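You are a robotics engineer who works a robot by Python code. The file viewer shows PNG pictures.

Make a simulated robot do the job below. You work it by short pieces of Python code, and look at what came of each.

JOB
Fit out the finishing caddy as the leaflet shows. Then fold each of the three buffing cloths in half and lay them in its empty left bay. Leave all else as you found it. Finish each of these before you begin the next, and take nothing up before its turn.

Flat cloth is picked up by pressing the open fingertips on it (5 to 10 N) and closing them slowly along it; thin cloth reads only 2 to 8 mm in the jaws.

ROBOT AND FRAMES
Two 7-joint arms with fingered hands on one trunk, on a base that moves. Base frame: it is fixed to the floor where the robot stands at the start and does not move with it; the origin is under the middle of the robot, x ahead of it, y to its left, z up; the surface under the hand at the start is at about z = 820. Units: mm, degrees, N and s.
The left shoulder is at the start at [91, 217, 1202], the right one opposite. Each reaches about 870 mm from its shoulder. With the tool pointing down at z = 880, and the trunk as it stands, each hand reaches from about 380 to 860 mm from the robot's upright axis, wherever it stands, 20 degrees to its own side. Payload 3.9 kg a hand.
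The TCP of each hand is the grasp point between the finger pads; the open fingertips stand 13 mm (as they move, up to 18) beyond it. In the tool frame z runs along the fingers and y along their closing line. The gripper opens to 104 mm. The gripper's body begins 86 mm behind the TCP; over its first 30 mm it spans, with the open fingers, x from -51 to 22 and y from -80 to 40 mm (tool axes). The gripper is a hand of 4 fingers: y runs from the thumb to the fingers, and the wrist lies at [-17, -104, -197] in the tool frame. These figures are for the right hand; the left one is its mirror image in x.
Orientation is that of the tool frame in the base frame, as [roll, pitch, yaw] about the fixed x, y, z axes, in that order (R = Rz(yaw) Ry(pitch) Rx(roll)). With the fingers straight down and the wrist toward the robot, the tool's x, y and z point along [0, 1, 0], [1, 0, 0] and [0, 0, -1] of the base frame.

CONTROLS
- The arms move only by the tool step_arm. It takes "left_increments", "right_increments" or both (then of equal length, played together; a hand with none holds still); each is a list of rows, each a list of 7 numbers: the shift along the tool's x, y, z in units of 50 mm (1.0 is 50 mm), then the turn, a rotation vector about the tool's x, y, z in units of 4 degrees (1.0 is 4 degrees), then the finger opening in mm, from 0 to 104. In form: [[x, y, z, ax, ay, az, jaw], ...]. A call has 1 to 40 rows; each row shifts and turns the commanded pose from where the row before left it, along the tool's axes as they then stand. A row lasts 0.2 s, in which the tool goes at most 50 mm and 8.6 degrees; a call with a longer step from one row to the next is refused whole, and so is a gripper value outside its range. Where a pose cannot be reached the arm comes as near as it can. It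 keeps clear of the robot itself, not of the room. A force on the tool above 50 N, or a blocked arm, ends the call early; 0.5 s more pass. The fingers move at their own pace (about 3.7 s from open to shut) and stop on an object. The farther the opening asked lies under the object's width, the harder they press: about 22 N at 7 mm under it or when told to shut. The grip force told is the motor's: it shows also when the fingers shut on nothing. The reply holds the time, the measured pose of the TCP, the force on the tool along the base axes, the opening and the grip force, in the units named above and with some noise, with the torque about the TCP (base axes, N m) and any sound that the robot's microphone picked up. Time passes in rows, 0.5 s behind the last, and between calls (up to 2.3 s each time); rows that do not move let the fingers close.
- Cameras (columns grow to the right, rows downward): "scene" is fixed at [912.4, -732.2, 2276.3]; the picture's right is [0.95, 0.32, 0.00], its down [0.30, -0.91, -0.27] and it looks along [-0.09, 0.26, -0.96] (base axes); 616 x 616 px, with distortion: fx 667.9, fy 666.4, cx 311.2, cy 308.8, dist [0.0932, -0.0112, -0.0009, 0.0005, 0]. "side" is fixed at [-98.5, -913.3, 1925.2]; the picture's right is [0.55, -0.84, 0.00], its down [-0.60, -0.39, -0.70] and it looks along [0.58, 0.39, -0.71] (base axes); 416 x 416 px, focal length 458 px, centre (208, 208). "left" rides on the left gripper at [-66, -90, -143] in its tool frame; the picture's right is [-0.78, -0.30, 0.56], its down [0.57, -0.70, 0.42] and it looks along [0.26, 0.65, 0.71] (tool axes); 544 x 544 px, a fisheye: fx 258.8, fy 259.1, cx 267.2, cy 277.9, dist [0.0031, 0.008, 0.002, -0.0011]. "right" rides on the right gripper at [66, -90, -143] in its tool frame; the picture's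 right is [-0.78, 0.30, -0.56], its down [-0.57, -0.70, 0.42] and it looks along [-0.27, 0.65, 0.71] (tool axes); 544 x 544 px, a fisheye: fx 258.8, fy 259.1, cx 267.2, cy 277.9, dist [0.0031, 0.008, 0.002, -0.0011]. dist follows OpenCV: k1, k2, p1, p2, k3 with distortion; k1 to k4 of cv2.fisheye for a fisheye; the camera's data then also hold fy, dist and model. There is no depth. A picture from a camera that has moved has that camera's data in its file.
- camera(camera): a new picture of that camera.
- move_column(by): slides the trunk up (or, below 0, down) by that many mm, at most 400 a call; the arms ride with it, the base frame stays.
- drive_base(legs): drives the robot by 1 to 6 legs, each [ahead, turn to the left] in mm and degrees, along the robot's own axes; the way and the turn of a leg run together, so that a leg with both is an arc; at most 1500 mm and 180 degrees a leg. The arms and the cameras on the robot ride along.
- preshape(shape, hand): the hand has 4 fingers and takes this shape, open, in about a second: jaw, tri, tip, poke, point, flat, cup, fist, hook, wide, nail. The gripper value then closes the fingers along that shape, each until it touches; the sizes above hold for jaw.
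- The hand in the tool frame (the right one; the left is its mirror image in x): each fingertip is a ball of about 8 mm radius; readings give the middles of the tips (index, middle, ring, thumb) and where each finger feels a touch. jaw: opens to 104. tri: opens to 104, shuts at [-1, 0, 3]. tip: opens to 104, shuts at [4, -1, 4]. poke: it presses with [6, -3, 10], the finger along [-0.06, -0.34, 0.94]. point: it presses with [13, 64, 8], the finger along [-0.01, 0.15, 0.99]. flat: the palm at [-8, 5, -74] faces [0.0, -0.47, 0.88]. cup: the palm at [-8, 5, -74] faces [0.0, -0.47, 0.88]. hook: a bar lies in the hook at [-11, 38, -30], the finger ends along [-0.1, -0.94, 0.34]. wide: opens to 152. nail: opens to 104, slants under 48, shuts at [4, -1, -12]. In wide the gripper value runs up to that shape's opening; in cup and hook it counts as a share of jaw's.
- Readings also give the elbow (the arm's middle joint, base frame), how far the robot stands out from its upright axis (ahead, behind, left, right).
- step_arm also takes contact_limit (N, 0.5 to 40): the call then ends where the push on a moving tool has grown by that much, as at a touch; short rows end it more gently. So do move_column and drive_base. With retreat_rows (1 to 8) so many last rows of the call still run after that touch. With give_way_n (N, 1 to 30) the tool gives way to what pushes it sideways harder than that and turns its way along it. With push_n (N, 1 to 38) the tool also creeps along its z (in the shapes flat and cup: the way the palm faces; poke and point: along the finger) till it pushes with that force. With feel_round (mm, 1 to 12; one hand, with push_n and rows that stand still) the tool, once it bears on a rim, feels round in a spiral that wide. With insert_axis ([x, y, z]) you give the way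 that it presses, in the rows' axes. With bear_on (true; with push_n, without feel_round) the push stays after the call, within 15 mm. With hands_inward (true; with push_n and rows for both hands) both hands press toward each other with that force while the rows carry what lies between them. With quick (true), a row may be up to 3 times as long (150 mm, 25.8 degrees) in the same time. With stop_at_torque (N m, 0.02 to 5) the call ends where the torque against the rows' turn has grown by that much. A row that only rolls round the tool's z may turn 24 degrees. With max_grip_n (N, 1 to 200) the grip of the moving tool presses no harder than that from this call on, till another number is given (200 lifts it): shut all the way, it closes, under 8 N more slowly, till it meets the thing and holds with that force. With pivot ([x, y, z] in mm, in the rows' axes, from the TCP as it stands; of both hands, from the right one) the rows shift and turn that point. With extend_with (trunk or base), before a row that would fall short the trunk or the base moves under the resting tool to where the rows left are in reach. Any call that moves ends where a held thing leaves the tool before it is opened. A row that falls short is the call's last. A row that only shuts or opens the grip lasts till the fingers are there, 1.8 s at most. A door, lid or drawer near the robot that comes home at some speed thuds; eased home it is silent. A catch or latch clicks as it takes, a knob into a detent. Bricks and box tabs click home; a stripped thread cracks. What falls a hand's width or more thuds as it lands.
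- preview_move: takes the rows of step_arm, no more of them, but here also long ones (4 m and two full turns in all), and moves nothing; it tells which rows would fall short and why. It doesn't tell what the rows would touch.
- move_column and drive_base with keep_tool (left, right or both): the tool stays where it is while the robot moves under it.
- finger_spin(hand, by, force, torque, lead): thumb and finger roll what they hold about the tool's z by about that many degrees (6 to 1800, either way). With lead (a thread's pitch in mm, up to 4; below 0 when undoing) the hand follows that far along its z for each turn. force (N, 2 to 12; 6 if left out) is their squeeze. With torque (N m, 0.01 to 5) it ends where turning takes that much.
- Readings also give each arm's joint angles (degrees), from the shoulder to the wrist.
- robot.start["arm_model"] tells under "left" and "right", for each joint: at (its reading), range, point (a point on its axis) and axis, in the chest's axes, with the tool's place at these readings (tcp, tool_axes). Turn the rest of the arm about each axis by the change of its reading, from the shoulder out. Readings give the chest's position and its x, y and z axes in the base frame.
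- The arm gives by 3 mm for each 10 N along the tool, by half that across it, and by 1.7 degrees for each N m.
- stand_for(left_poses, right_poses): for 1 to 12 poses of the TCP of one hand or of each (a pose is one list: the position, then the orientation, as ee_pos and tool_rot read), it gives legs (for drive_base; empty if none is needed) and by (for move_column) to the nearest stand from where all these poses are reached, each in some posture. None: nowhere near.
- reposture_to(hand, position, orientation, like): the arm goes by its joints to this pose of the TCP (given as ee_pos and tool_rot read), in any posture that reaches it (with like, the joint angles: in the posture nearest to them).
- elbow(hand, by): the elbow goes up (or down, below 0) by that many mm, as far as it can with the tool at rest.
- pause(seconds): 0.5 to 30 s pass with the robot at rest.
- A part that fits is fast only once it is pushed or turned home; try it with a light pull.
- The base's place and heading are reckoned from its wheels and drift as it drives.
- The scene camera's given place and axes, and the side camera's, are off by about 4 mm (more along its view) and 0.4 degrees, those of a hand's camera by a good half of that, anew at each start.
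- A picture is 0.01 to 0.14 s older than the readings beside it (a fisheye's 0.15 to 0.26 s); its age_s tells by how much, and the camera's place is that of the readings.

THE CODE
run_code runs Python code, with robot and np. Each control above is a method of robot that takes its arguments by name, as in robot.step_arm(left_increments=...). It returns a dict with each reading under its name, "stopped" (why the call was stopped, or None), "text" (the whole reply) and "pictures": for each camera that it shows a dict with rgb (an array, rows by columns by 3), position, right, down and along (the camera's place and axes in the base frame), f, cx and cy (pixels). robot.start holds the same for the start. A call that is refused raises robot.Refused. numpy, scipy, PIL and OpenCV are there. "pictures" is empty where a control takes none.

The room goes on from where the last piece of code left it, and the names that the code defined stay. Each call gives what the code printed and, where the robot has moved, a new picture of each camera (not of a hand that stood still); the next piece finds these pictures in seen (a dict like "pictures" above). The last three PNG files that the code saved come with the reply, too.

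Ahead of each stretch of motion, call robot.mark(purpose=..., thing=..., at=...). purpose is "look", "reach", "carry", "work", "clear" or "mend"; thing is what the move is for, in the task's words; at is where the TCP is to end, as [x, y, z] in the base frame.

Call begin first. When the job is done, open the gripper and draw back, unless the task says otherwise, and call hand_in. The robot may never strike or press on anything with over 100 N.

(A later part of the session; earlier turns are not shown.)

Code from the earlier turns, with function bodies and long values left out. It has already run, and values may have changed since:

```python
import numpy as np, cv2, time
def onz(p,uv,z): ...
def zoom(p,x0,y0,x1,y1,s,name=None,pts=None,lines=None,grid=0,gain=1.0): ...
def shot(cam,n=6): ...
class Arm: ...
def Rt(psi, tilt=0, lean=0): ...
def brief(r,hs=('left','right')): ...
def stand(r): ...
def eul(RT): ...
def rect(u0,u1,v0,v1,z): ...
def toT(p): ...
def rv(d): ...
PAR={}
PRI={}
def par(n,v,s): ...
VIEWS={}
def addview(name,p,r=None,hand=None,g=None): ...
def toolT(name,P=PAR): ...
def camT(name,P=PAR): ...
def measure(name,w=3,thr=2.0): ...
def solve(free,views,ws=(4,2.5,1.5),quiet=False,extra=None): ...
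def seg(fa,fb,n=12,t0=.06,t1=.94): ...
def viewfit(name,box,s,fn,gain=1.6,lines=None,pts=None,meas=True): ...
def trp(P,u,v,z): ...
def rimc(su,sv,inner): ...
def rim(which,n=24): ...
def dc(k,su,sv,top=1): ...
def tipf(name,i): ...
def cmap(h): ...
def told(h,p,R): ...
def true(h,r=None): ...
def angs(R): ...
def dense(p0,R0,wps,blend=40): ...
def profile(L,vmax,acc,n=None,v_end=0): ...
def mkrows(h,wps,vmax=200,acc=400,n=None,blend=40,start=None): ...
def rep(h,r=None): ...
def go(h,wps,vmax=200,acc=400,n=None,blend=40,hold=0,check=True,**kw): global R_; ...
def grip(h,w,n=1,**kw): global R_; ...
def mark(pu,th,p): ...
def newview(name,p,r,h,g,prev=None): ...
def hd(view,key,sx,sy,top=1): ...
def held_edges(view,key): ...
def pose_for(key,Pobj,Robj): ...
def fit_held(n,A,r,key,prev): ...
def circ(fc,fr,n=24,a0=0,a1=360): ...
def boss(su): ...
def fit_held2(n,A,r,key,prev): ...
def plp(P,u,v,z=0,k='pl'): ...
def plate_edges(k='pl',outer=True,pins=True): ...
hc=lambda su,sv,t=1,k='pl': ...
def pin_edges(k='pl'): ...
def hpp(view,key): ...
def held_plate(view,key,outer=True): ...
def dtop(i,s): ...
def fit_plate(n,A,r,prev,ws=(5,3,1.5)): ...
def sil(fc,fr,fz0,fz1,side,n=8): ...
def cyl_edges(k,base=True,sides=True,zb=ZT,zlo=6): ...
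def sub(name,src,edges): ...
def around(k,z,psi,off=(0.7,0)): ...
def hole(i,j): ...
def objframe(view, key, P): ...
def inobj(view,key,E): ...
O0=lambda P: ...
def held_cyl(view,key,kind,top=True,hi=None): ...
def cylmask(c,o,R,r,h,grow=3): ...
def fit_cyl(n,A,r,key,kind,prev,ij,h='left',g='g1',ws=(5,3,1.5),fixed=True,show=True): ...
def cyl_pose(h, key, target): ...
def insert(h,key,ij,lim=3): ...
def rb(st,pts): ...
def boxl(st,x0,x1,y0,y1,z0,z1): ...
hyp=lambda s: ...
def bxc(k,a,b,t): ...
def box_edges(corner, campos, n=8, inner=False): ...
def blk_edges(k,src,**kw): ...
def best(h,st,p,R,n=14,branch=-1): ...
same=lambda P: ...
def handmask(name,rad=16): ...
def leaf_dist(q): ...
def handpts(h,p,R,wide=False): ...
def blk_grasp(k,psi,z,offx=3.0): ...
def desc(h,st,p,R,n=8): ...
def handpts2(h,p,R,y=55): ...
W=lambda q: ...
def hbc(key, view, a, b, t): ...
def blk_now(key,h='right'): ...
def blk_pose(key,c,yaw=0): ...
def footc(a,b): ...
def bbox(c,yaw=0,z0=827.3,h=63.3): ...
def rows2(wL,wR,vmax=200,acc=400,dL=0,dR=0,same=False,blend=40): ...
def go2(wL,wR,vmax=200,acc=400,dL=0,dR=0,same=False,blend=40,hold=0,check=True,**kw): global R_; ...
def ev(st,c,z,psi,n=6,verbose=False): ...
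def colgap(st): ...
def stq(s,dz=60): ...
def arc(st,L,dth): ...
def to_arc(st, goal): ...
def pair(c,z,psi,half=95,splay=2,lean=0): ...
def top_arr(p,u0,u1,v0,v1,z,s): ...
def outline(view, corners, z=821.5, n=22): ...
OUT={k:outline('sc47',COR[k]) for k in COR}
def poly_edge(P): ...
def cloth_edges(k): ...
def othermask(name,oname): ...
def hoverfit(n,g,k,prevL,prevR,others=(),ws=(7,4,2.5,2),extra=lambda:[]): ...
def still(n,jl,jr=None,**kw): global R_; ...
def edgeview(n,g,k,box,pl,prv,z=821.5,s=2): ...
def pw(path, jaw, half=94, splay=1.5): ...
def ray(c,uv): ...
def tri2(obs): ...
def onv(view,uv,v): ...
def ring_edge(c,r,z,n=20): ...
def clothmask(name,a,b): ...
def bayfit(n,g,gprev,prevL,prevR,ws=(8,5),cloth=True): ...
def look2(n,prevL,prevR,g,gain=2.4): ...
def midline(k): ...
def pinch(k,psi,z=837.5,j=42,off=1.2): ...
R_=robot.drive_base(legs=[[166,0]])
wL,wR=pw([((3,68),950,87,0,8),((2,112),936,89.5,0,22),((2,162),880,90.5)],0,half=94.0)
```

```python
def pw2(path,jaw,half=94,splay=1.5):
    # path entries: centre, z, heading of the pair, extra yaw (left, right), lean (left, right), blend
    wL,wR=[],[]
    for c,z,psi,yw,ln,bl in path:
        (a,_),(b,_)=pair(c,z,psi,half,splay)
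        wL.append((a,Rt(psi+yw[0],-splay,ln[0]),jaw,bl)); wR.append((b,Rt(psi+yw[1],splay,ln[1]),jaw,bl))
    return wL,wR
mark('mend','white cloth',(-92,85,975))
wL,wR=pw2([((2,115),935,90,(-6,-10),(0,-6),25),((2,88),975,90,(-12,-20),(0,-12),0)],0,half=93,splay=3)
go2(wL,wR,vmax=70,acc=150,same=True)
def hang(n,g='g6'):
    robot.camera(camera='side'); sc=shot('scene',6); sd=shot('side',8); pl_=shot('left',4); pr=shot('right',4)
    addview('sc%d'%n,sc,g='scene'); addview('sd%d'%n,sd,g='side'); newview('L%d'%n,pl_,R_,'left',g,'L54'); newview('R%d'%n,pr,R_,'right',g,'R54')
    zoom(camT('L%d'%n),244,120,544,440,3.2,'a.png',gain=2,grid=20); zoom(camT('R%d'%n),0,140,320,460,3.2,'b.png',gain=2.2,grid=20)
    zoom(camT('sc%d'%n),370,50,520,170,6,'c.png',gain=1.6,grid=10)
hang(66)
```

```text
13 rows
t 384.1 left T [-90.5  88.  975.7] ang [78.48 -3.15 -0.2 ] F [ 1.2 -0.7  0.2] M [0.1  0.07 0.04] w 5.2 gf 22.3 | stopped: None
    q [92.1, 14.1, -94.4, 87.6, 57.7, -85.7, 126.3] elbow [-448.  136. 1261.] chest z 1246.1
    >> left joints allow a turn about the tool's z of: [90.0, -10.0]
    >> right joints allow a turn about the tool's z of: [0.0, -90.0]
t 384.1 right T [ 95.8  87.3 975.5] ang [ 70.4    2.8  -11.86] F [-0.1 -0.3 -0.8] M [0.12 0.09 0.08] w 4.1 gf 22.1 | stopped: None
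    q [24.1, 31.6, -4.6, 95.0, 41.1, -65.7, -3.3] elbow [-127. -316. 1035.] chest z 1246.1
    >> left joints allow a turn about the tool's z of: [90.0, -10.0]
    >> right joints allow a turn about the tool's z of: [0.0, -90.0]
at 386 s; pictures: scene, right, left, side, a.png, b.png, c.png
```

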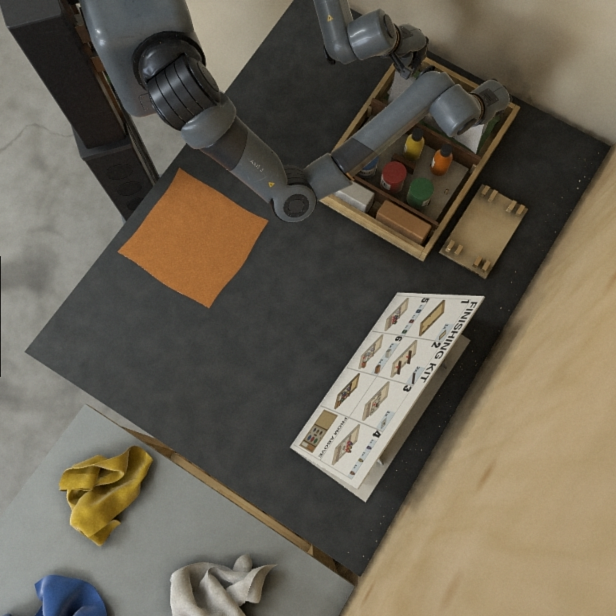

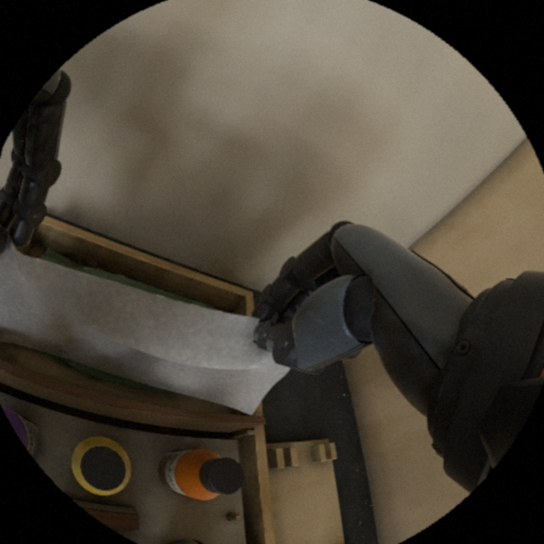

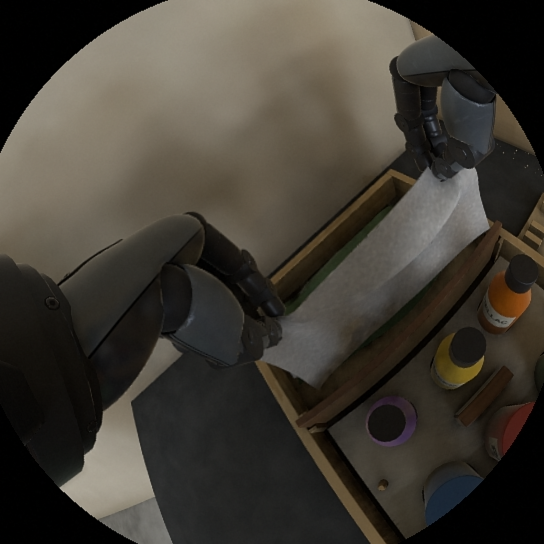

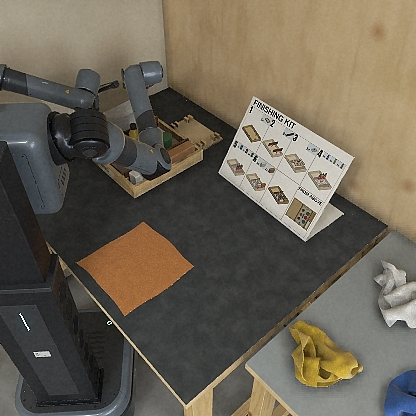

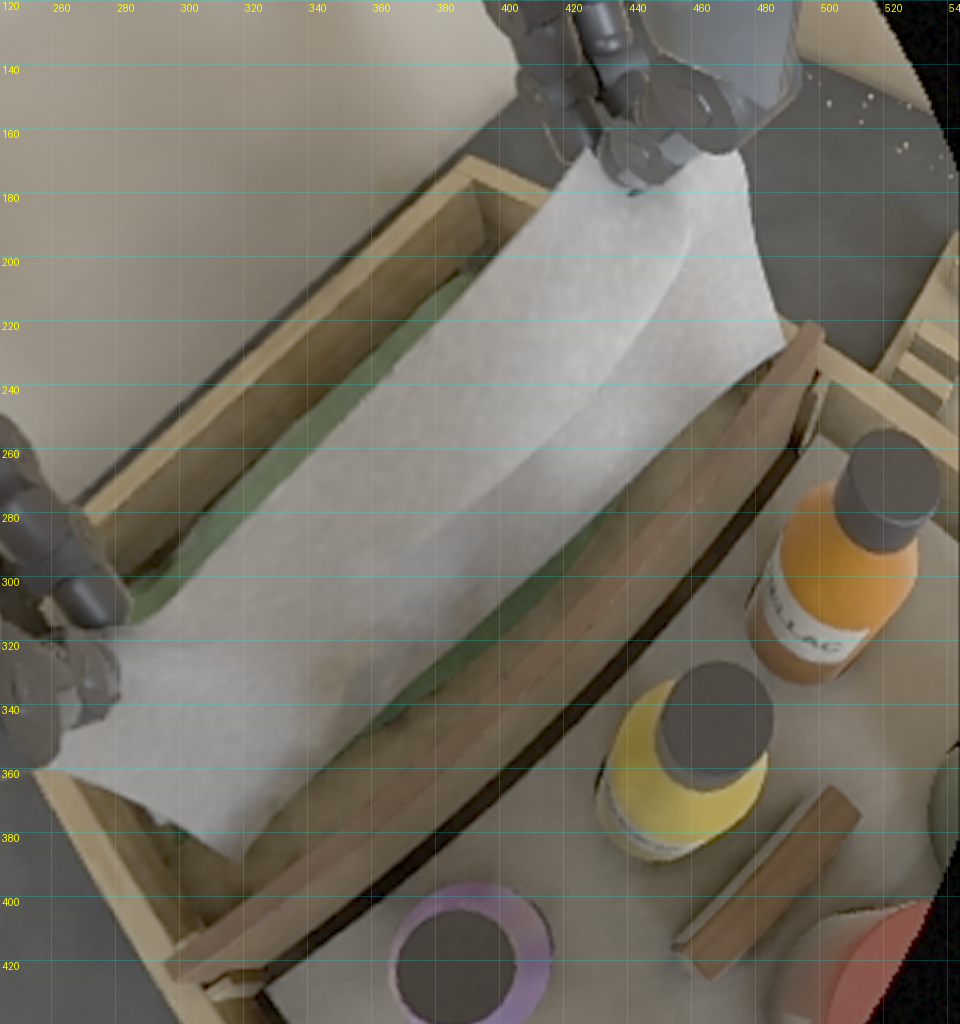

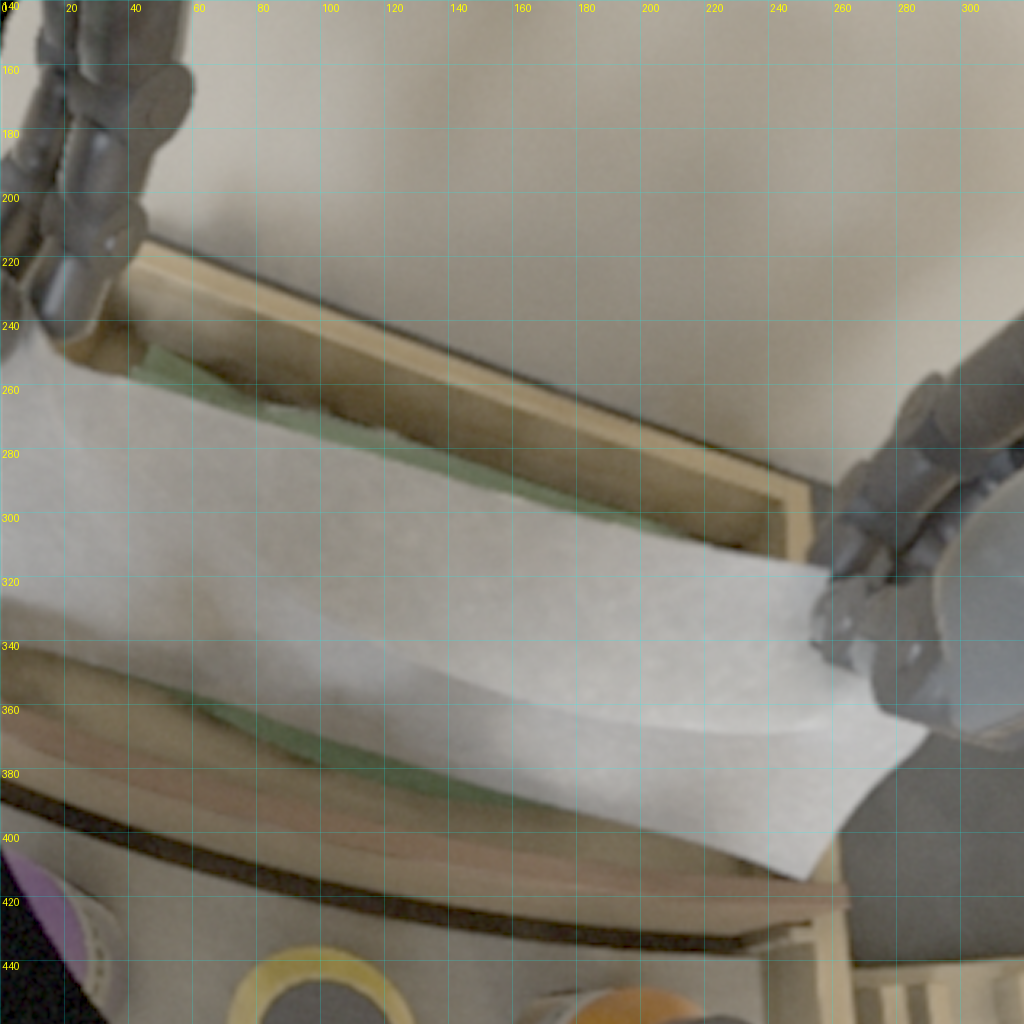

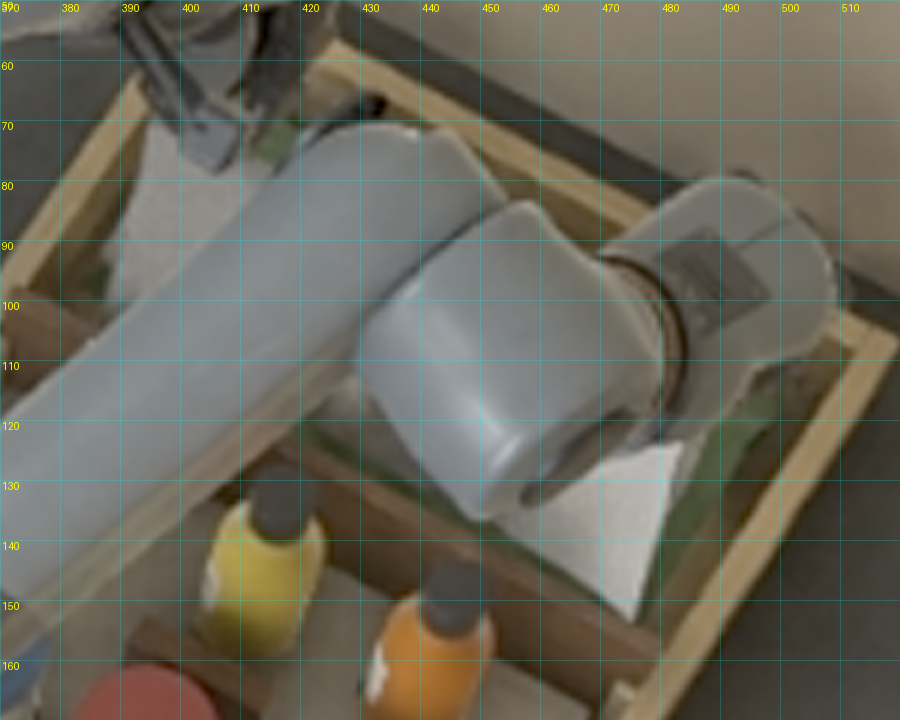

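```python
print('far top',tri2([('L66',(489,228)),('R66',(252,414)),('sc66',(476,154))]))
print('near top',[onz(camT('L66'),(319,389),z).round(0) for z in (855,865)],'near under',[onz(camT('L66'),(293,377),z).round(0) for z in (855,865)])
print('top edge',[onz(camT('R66'),uv,862).round(0) for uv in((0,340),(60,358),(120,378),(180,396))],[onz(camT('L66'),uv,862).round(0) for uv in((340,360),(380,328),(420,291),(460,252))])
print('far under?',[onz(camT('sc66'),(483,133),z).round(0) for z in (860,880)])
```

```text
far top (array([131.3,  45.9, 886.3]), [0.6, 0.8, 0.2])
near top [array([-114.,   65.,  855.]), array([-111.,   62.,  865.])] near under [array([-130.,   95.,  855.]), array([-127.,   91.,  865.])]
top edge [array([-107.,   66.,  862.]), array([-47.,  70., 862.]), array([ 11.,  68., 862.]), array([ 69.,  62., 862.])] [array([-76.,  73., 862.]), array([-24.,  70., 862.]), array([ 33.,  67., 862.]), array([ 99.,  62., 862.])]
far under? [array([117., 117., 860.]), array([118., 104., 880.])]
at 386 s; pictures: none, as the robot has not moved
```

```python
mark('carry','white cloth',(-92,160,880))
wL,wR=pw2([((1,76),949,89,(-12,-20),(0,-12),8),((1,108),932,90,(-10,-18),(0,-12),22),((1,160),880,90.5,(-5,-10),(0,-8),0)],0,half=93.3,splay=3)
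go2(wL,wR,vmax=55,acc=150,same=True)
look2(67,'L54','R54','g6',gain=1.8)
```

```text
15 rows
t 389.1 left T [-92.1 159.9 879. ] ang [85.18 -2.93  0.26] F [ 0.3 -1.3  0.6] M [0.12 0.06 0.05] w 5.2 gf 22.3 | stopped: None
    q [84.0, 9.8, -102.2, 70.9, 55.2, -76.0, 126.4] elbow [-447.  128. 1209.] chest z 1245.1
    >> left joints allow a turn about the tool's z of: [140.0, -30.0]
    >> right joints allow a turn about the tool's z of: [10.0, -30.0]
t 389.1 right T [ 94.3 162.  880.4] ang [80.3   3.42 -8.35] F [ 0.9 -0.1 -0.6] M [0.09 0.1  0.06] w 4.1 gf 21.9 | stopped: None
    q [38.0, 25.6, -13.2, 64.6, 50.1, -55.5, -21.3] elbow [-123. -241. 1061.] chest z 1245.1
    >> left joints allow a turn about the tool's z of: [140.0, -30.0]
    >> right joints allow a turn about the tool's z of: [10.0, -30.0]
at 389 s; pictures: scene, right, left, side, b.png, c.png, a.png
```

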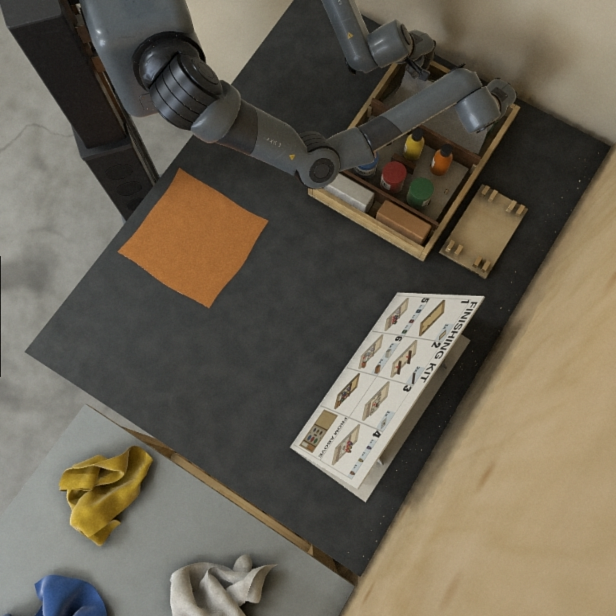

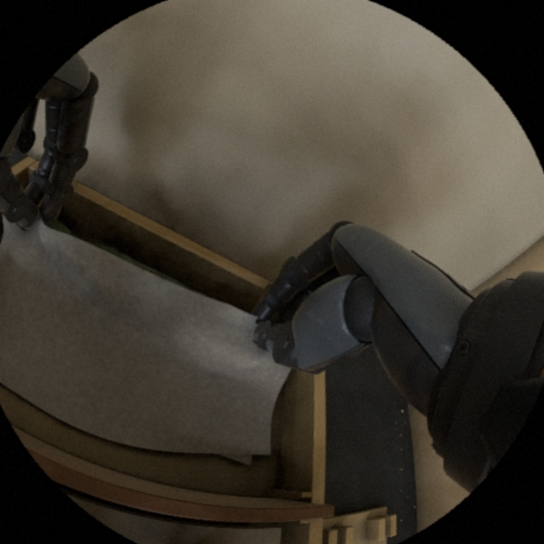

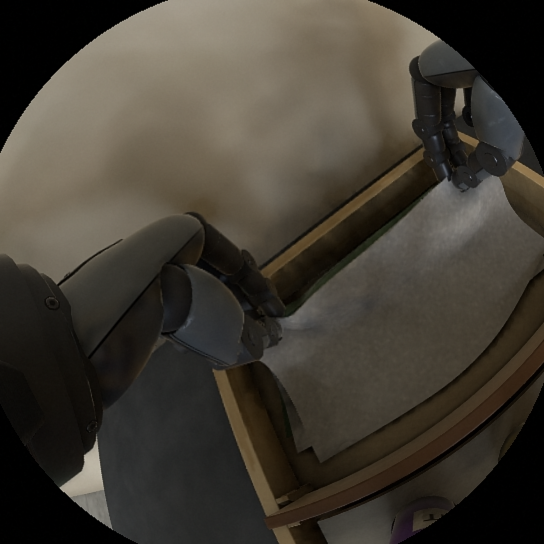

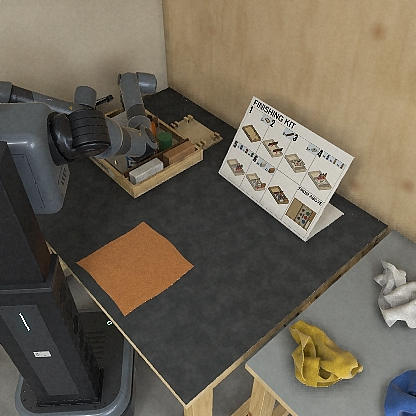

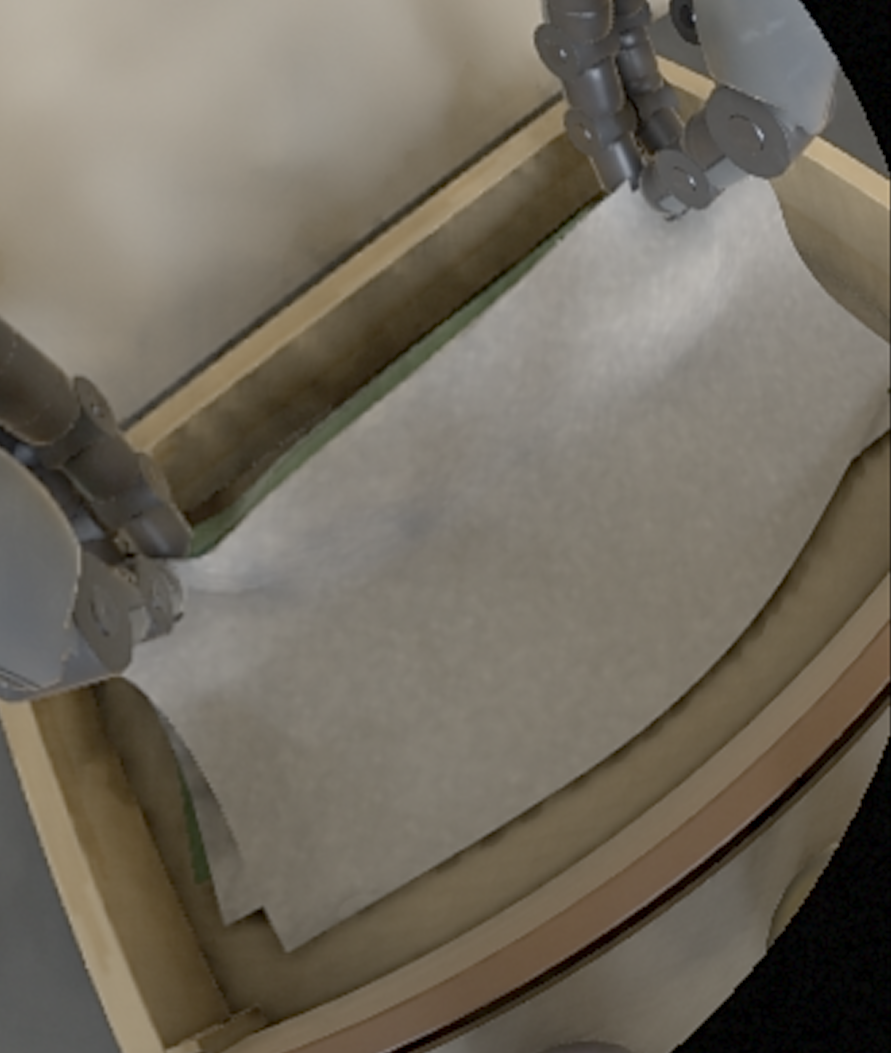

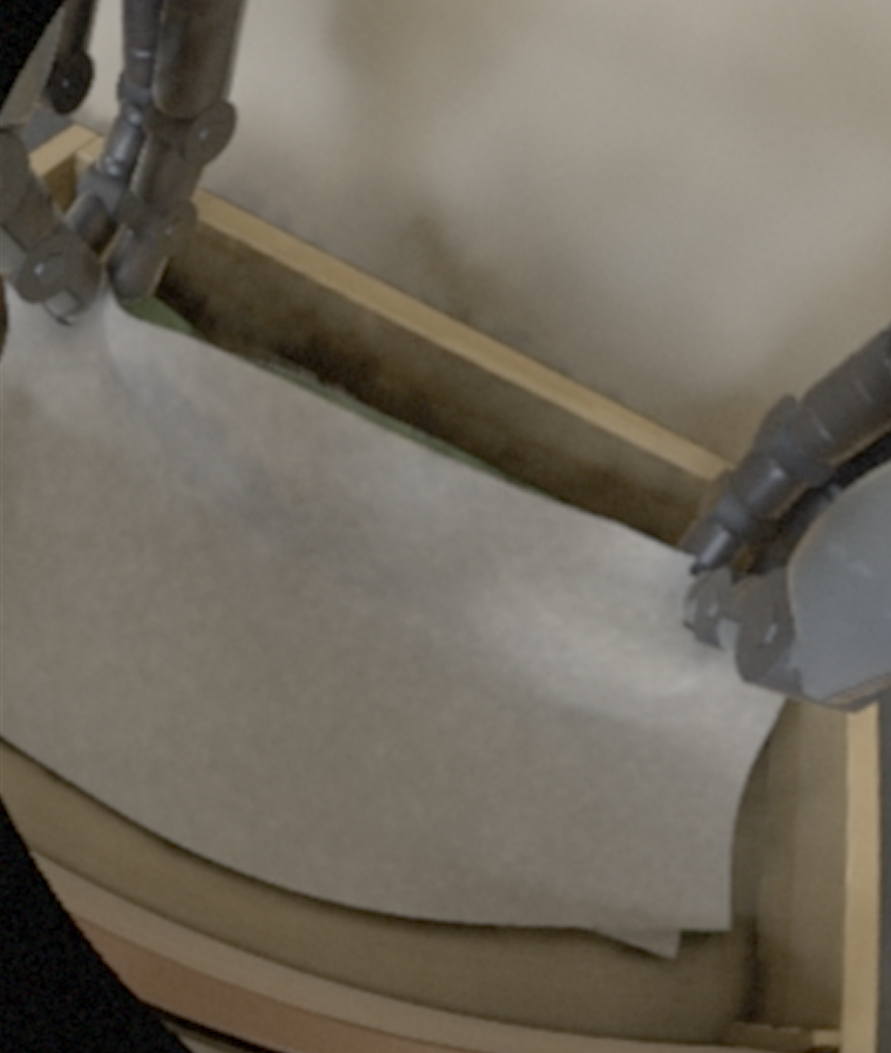

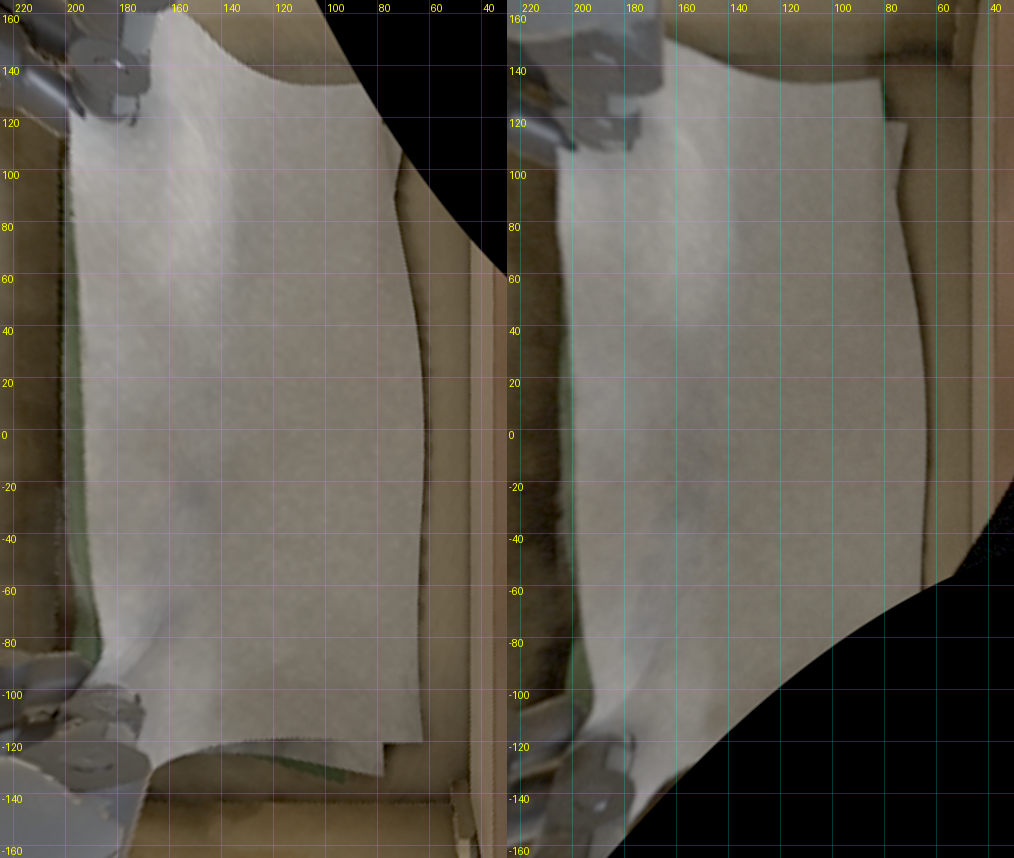

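```python
pl,Rl=true('left')
mark('clear','white cloth',pl+[0,-25,112])
still(0,[14,26,26])
pl,Rl=true('left'); pr_,Rr=true('right')
(aL,AL),(aR,AR)=pair((2,135),992,88,95,3)
go2([(pl+[0,0,42],Rl,26,20),(aL,AL,42)],[(pr_+[0,0,42],Rr,26,20),(aR,AR,42)],vmax=130,acc=300,same=True)
look2(68,'L54','R54','g6',gain=1.8)
```

```text
t 390.6 left T [-92.  159.6 879.2] ang [85.18 -2.93  0.26] F [ 0.2 -1.2  0.5] M [0.12 0.05 0.05] w 26.6 gf 0.0 | stopped: None
    q [84.0, 9.8, -102.2, 71.0, 55.2, -76.0, 126.4] elbow [-447.  128. 1209.] chest z 1245.1
    >> left_mean force: [-0.03, -1.26, 0.62]
    >> right_mean force: [0.79, -0.36, -0.58]
    >> left joints allow a turn about the tool's z of: [140.0, -30.0]
    >> right joints allow a turn about the tool's z of: [10.0, -30.0]
t 390.6 right T [ 94.2 161.7 880.2] ang [80.3   3.42 -8.35] F [ 0.9 -0.1 -0.5] M [0.08 0.1  0.06] w 24.8 gf 0.0 | stopped: None
    q [38.0, 25.6, -13.2, 64.7, 50.0, -55.5, -21.3] elbow [-123. -241. 1061.] chest z 1245.1
    >> left_mean force: [-0.03, -1.26, 0.62]
    >> right_mean force: [0.79, -0.36, -0.58]
    >> left joints allow a turn about the tool's z of: [140.0, -30.0]
    >> right joints allow a turn about the tool's z of: [10.0, -30.0]
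[[-9.2, 21.4, 4.7], [11.3, 20.9, 4.0], [30.0, -6.8, -53.3], [0.2, -22.6, 2.4]] [[8.5, 20.7, 4.5], [-11.2, 20.7, 5.0], [-30.0, -6.8, -54.2], [-0.3, -21.9, 3.6]]
7 rows
t 392.4 left T [-92.7 137.6 992.3] ang [87.88 -3.12 -0.26] F [ 0.  -0.8  0.6] M [0.05 0.03 0.01] w 41.8 gf 0.0 | stopped: None
    q [92.4, 15.5, -92.9, 82.2, 61.2, -88.4, 127.0] elbow [-452.  141. 1266.] chest z 1246.9
    >> left joints allow a turn about the tool's z of: [90.0, -50.0]
    >> right joints allow a turn about the tool's z of: [20.0, -30.0]
t 392.4 right T [ 96.3 131.8 992.3] ang [88.11  2.92 -0.02] F [ 0.6  0.4 -0.1] M [-0.03  0.07  0.04] w 40.3 gf 0.1 | stopped: None
    q [45.4, 33.1, -12.1, 71.6, 55.9, -77.4, -21.1] elbow [ -89. -239. 1107.] chest z 1246.9
    >> left joints allow a turn about the tool's z of: [90.0, -50.0]
    >> right joints allow a turn about the tool's z of: [20.0, -30.0]
at 392 s; pictures: scene, right, left, side, b.png, c.png, a.png
```

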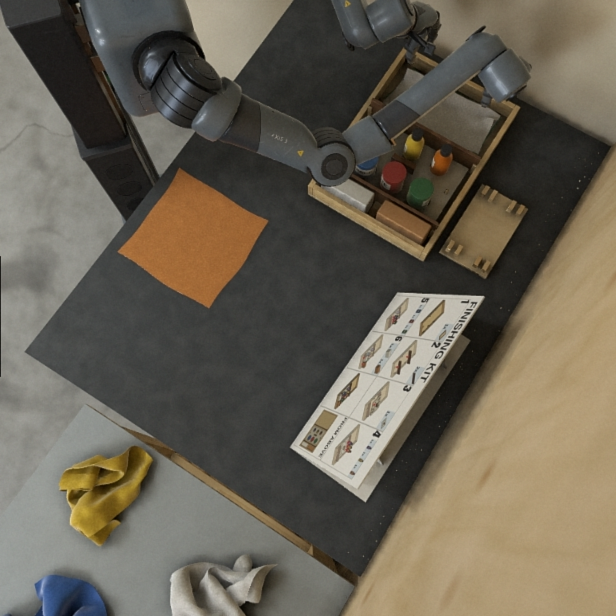

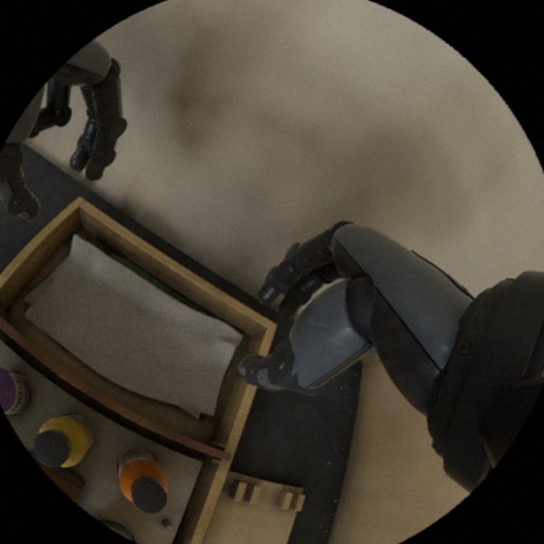

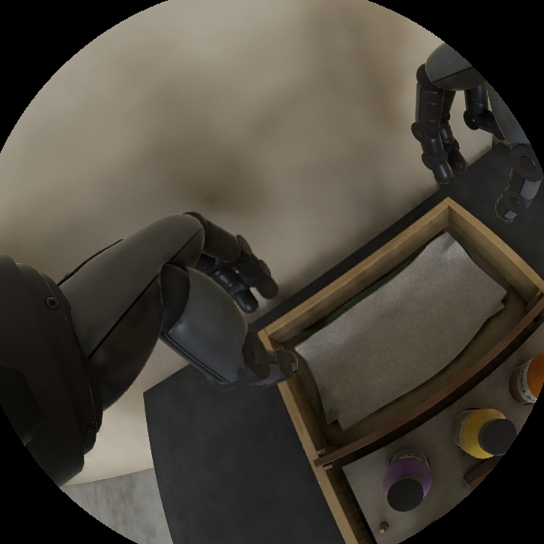

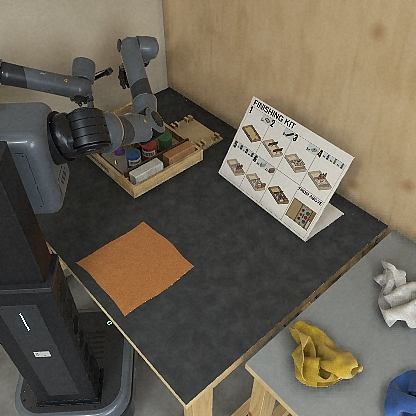

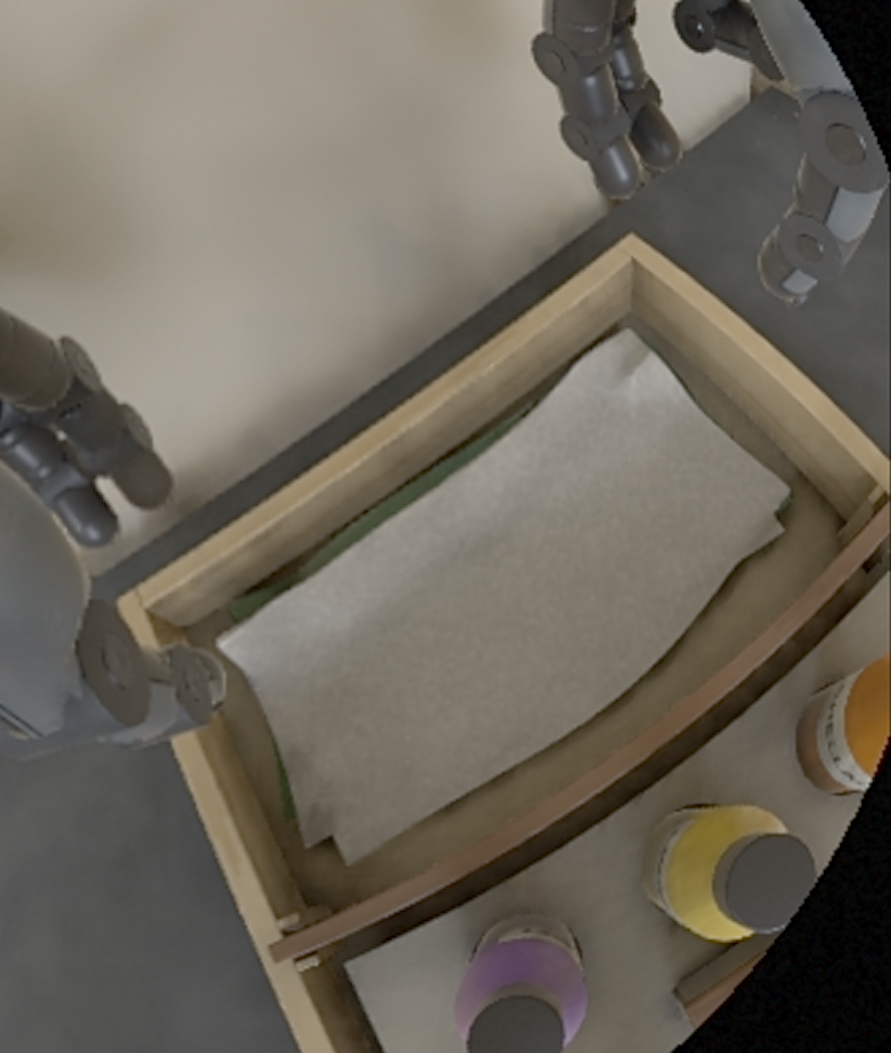

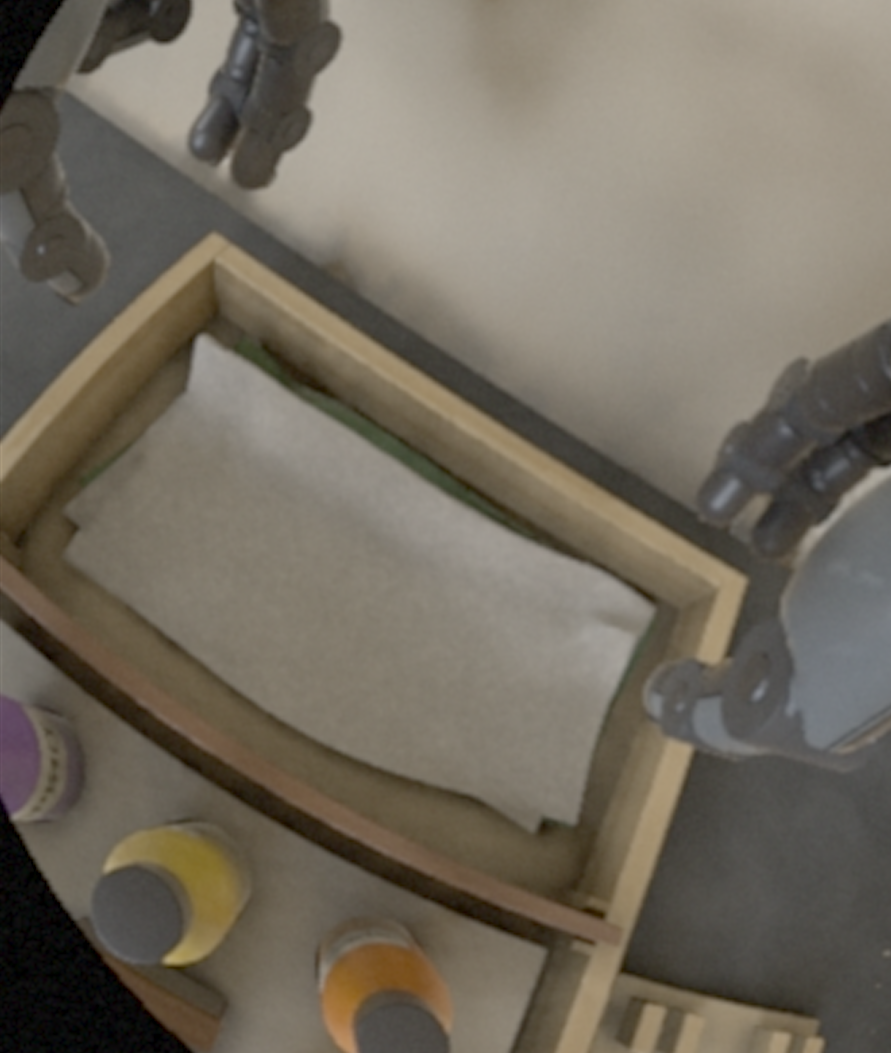

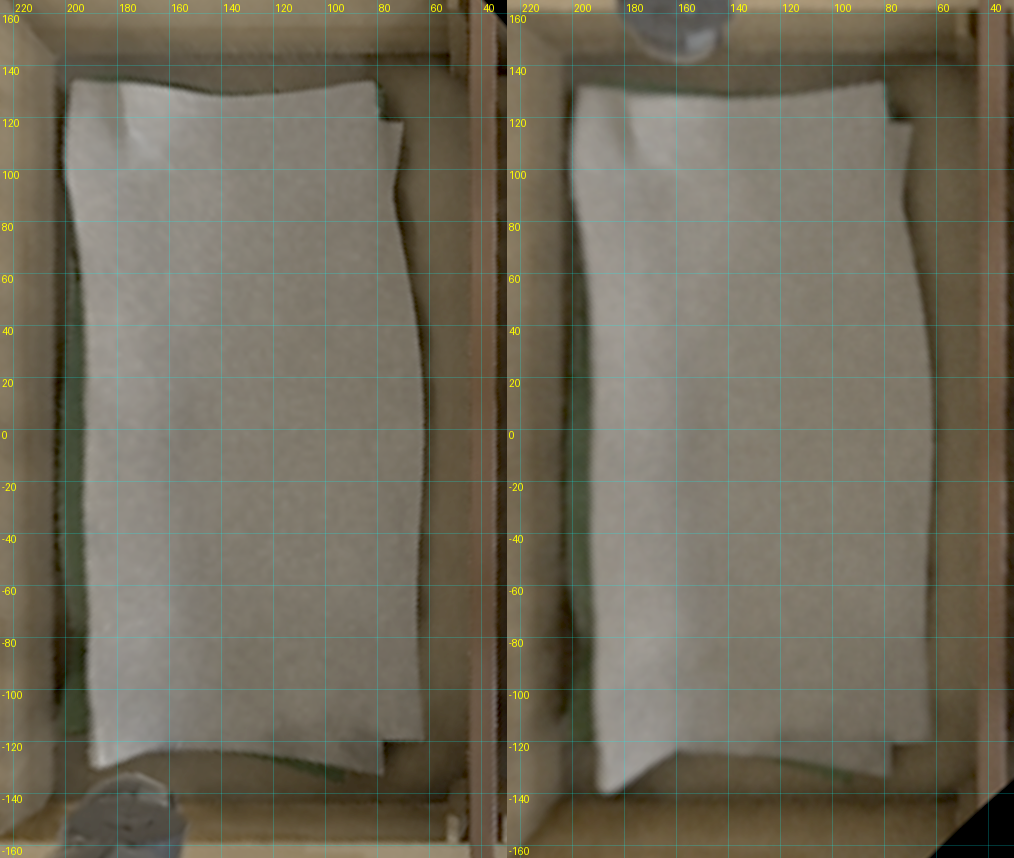

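```python
print('crease near',tri2([('L68',(214+218/2.7,110+640/2.7)),('R68',(200/2.7,110+335/2.7))]),'far',tri2([('L68',(214+628/2.7,110+328/2.7)),('R68',(656/2.7,110+607/2.7))]))
print('top corners',tri2([('L68',(214+346/2.7,110+864/2.7)),('R68',(66/2.7,110+553/2.7))]),tri2([('L68',(214+790/2.7,110+490/2.7)),('R68',(577/2.7,110+823/2.7))]))
s=stand(R_); g=PAR['g6']; s0=(s[0]+g[0],s[1]+g[1],s[2]+g[2],s[3]); print(s0,colgap(s0))
O=OUT['orange']; print([np.nanmean(P,0)[:2].round(1) for P in O])
fb=np.polyfit(O[0][:,1],O[0][:,0],1); Pf=O[2][~np.isnan(O[2][:,0])]; ff=np.polyfit(Pf[:,1],Pf[:,0],1); print('back',fb,'front',ff)
for v_ in (-357,-452,-547): print(v_,np.interp(-v_,-O[0][:,1],O[0][:,0]),np.interp(v_,Pf[:,1],Pf[:,0]))
c=(-318,-451.5)
for L,dth in ((-480,-22),(-520,-22),(-520,-28)):
    st=arc(s0,L,dth); print(L,dth,np.round(st[:3])); ev(st,c,834,0,10,True); ev(st,c,1000,0,10,True)
```

```text
crease near (array([-116.4,  168.7,  871.6]), [0.6, 0.6]) far (array([128.6, 192.6, 839.5]), [0.5, 0.5])
top corners (array([-120.4,   64. ,  827. ]), [0.7, 0.7]) (array([134.9,  81.8, 827.5]), [0.2, 0.2])
(np.float64(-550.6143821887161), np.float64(-267.93553335285634), np.float64(51.29478074193913), np.float64(63.899999999999864)) 34.97436826201857
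[array([-192.4, -449. ]), array([-302.9, -577.7]), array([-442.6, -450.2]), array([-323.5, -327.3])]
back [  -0.01075315 -197.27123261] front [  -0.01310089 -448.51187332]
-357 -196.39690813658004 -445.0313878584227
-452 -187.7010720593844 -442.22120498239656
-547 -194.32048158795334 -442.98317312992
-480 -22 [-914. -576.   29.]
      left 44 [  76.   21. -103.   73.   44.  -33.   72.] el [-706. -193. 1183.] wrist in chest [ 548.  -28. -217.]
      right 37 [  1.  23. -21. 107.  -8. -76.  58.] el [-666. -812.  977.] wrist in chest [ 432. -235. -217.]
      left 54 [ 77.  31. -78.  90.  53. -56.  56.] el [-725. -155. 1219.] wrist in chest [548. -28. -51.]
      right 17 [ 17.  53. -26. 127.  22. -96.  74.] el [-548. -876. 1082.] wrist in chest [ 432. -235.  -51.]
-520 -22 [-945. -602.   29.]
      left 39 [ 68.  16. -88.  61.  49. -36.  51.] el [-740. -238. 1147.] wrist in chest [ 587.  -21. -217.]
      right 40 [ 20.  49. -46. 104.  11. -72.  85.] el [-579. -880. 1065.] wrist in chest [ 471. -228. -217.]
      left 53 [ 89.  30. -92.  81.  66. -44.  55.] el [-738. -196. 1271.] wrist in chest [587. -21. -51.]
      right 23 [ 30.  61. -37. 121.  30. -90.  82.] el [-539. -894. 1131.] wrist in chest [ 471. -228.  -51.]
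-520 -28 [-960. -580.   23.]
      left 45 [ 67.  22. -88.  65.  45. -37.  58.] el [-730. -212. 1149.] wrist in chest [ 592.   14. -217.]
      right 45 [ 26.  46. -50.  98.  13. -70.  80.] el [-605. -865. 1065.] wrist in chest [ 498. -204. -217.]
      left 57 [ 79.  34. -81.  83.  58. -52.  55.] el [-732. -170. 1234.] wrist in chest [592.  14. -51.]
      right 28 [ 42.  62. -50. 116.  35. -83.  83.] el [-558. -892. 1163.] wrist in chest [ 498. -204.  -51.]
at 392 s; pictures: none, as the robot has not moved
```

```python
pl_=shot('left',10); pr=shot('right',14); sc=shot('scene',10)
newview('L69',pl_,R_,'left','g6','L54'); newview('R69',pr,R_,'right','g6','R54'); addview('sc69',sc,g='scene')
for x in('L69','R69'): PRI['E'+x]=(PAR['E'+x].copy(),np.array([2.5,2.5,2.5,.3,.3,.3])); VIEWS[x]['edges']=rim('Fo Fi Bo Bi Lo Li')+[dtop(0,1),dtop(0,-1)]
othermask('L69','R69'); othermask('R69','L69'); solve(['EL69','ER69'],['L69','R69'],ws=(3,2))
zoom(camT('L69'),275,310,355,400,10,'a.png',gain=1.8,grid=10); zoom(camT('R69'),20,205,130,305,9,'b.png',gain=2,grid=10); zoom(camT('sc69'),385,45,445,105,14,'c.png',gain=1.8,grid=10)
```

```text
EL69 [ 1.35  3.07 -0.03 -0.76  0.17  0.33] +- [0.6 0.3 0.4 0.1 0.2 0.1]
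ER69 [-1.45  3.33 -7.41 -0.72  0.38 -0.25] +- [0.7 0.3 0.4 0.2 0.2 0.1]
rms 0.46
at 392 s; pictures: a.png, b.png, c.png
```

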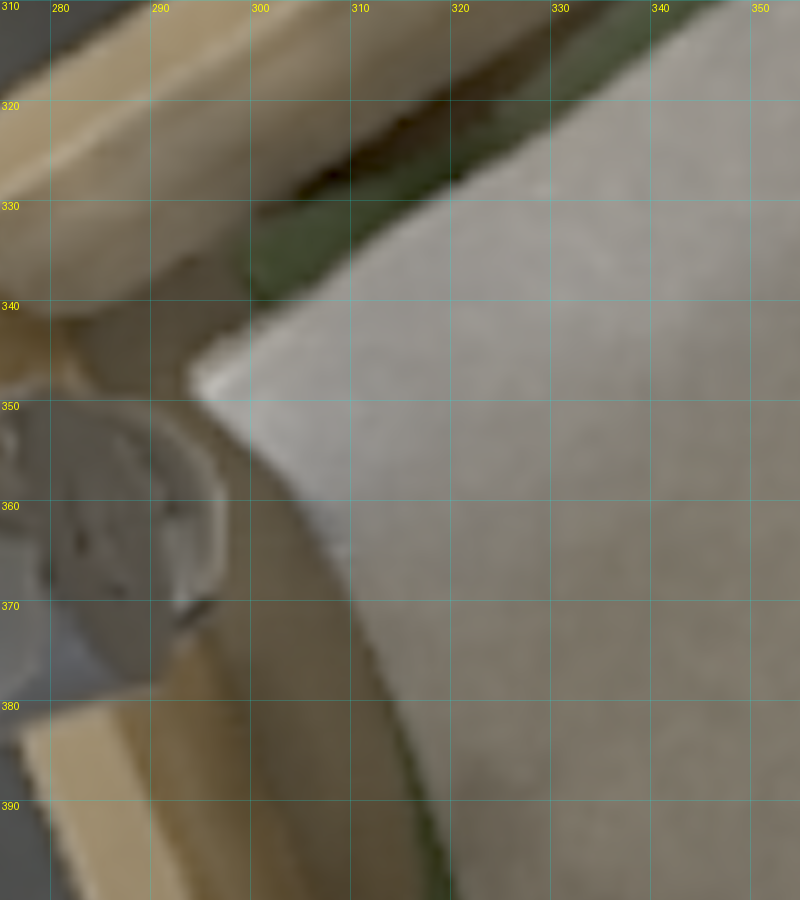

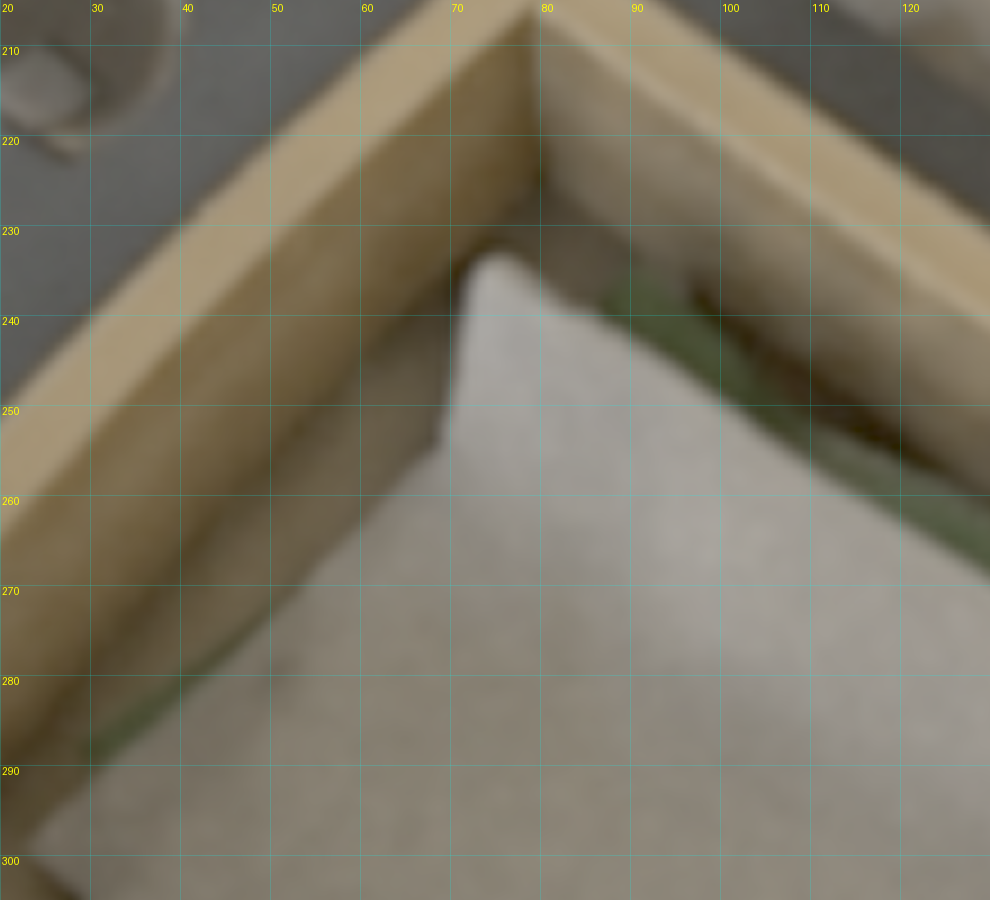

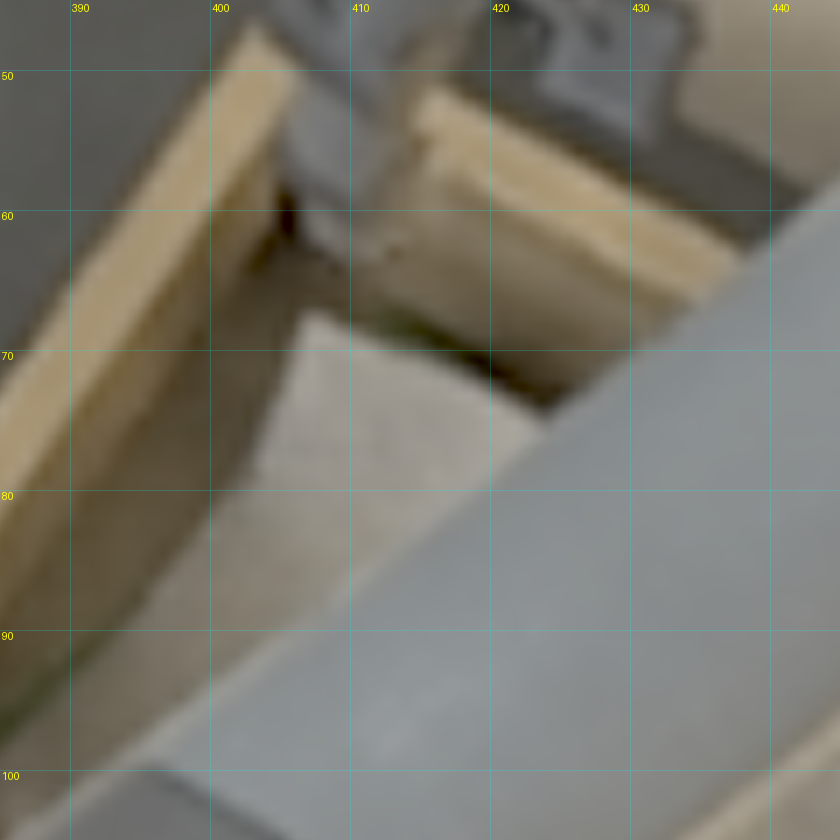

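```python
print('corner',tri2([('L69',(294,347.5)),('R69',(74,233.5)),('sc69',(406.5,67.3))]))
print('kink',tri2([('L69',(305,360)),('R69',(68.5,255)),('sc69',(403,78.5))]))
print('green corner',tri2([('L69',(298,334)),('R69',(90,235))]))
print('crease by scene+L',[onz(camT('L69'),(330,323),z).round(0) for z in (840,850,860)],[onz(camT('sc69'),(422,74),z).round(0) for z in (840,850,860)])
```

```text
corner (array([-123.9,  175.7,  856.1]), [1.7, 0.9, 1.1])
kink (array([-122.5,  161.2,  831.3]), [3.0, 2.4, 0.8])
green corner (array([-113.3,  194.6,  843.4]), [0.9, 0.9])
crease by scene+L [array([-71., 186., 840.]), array([-70., 181., 850.]), array([-69., 176., 860.])] [array([-87., 190., 840.]), array([-85., 183., 850.]), array([-83., 176., 860.])]
at 392 s; pictures: none, as the robot has not moved
```

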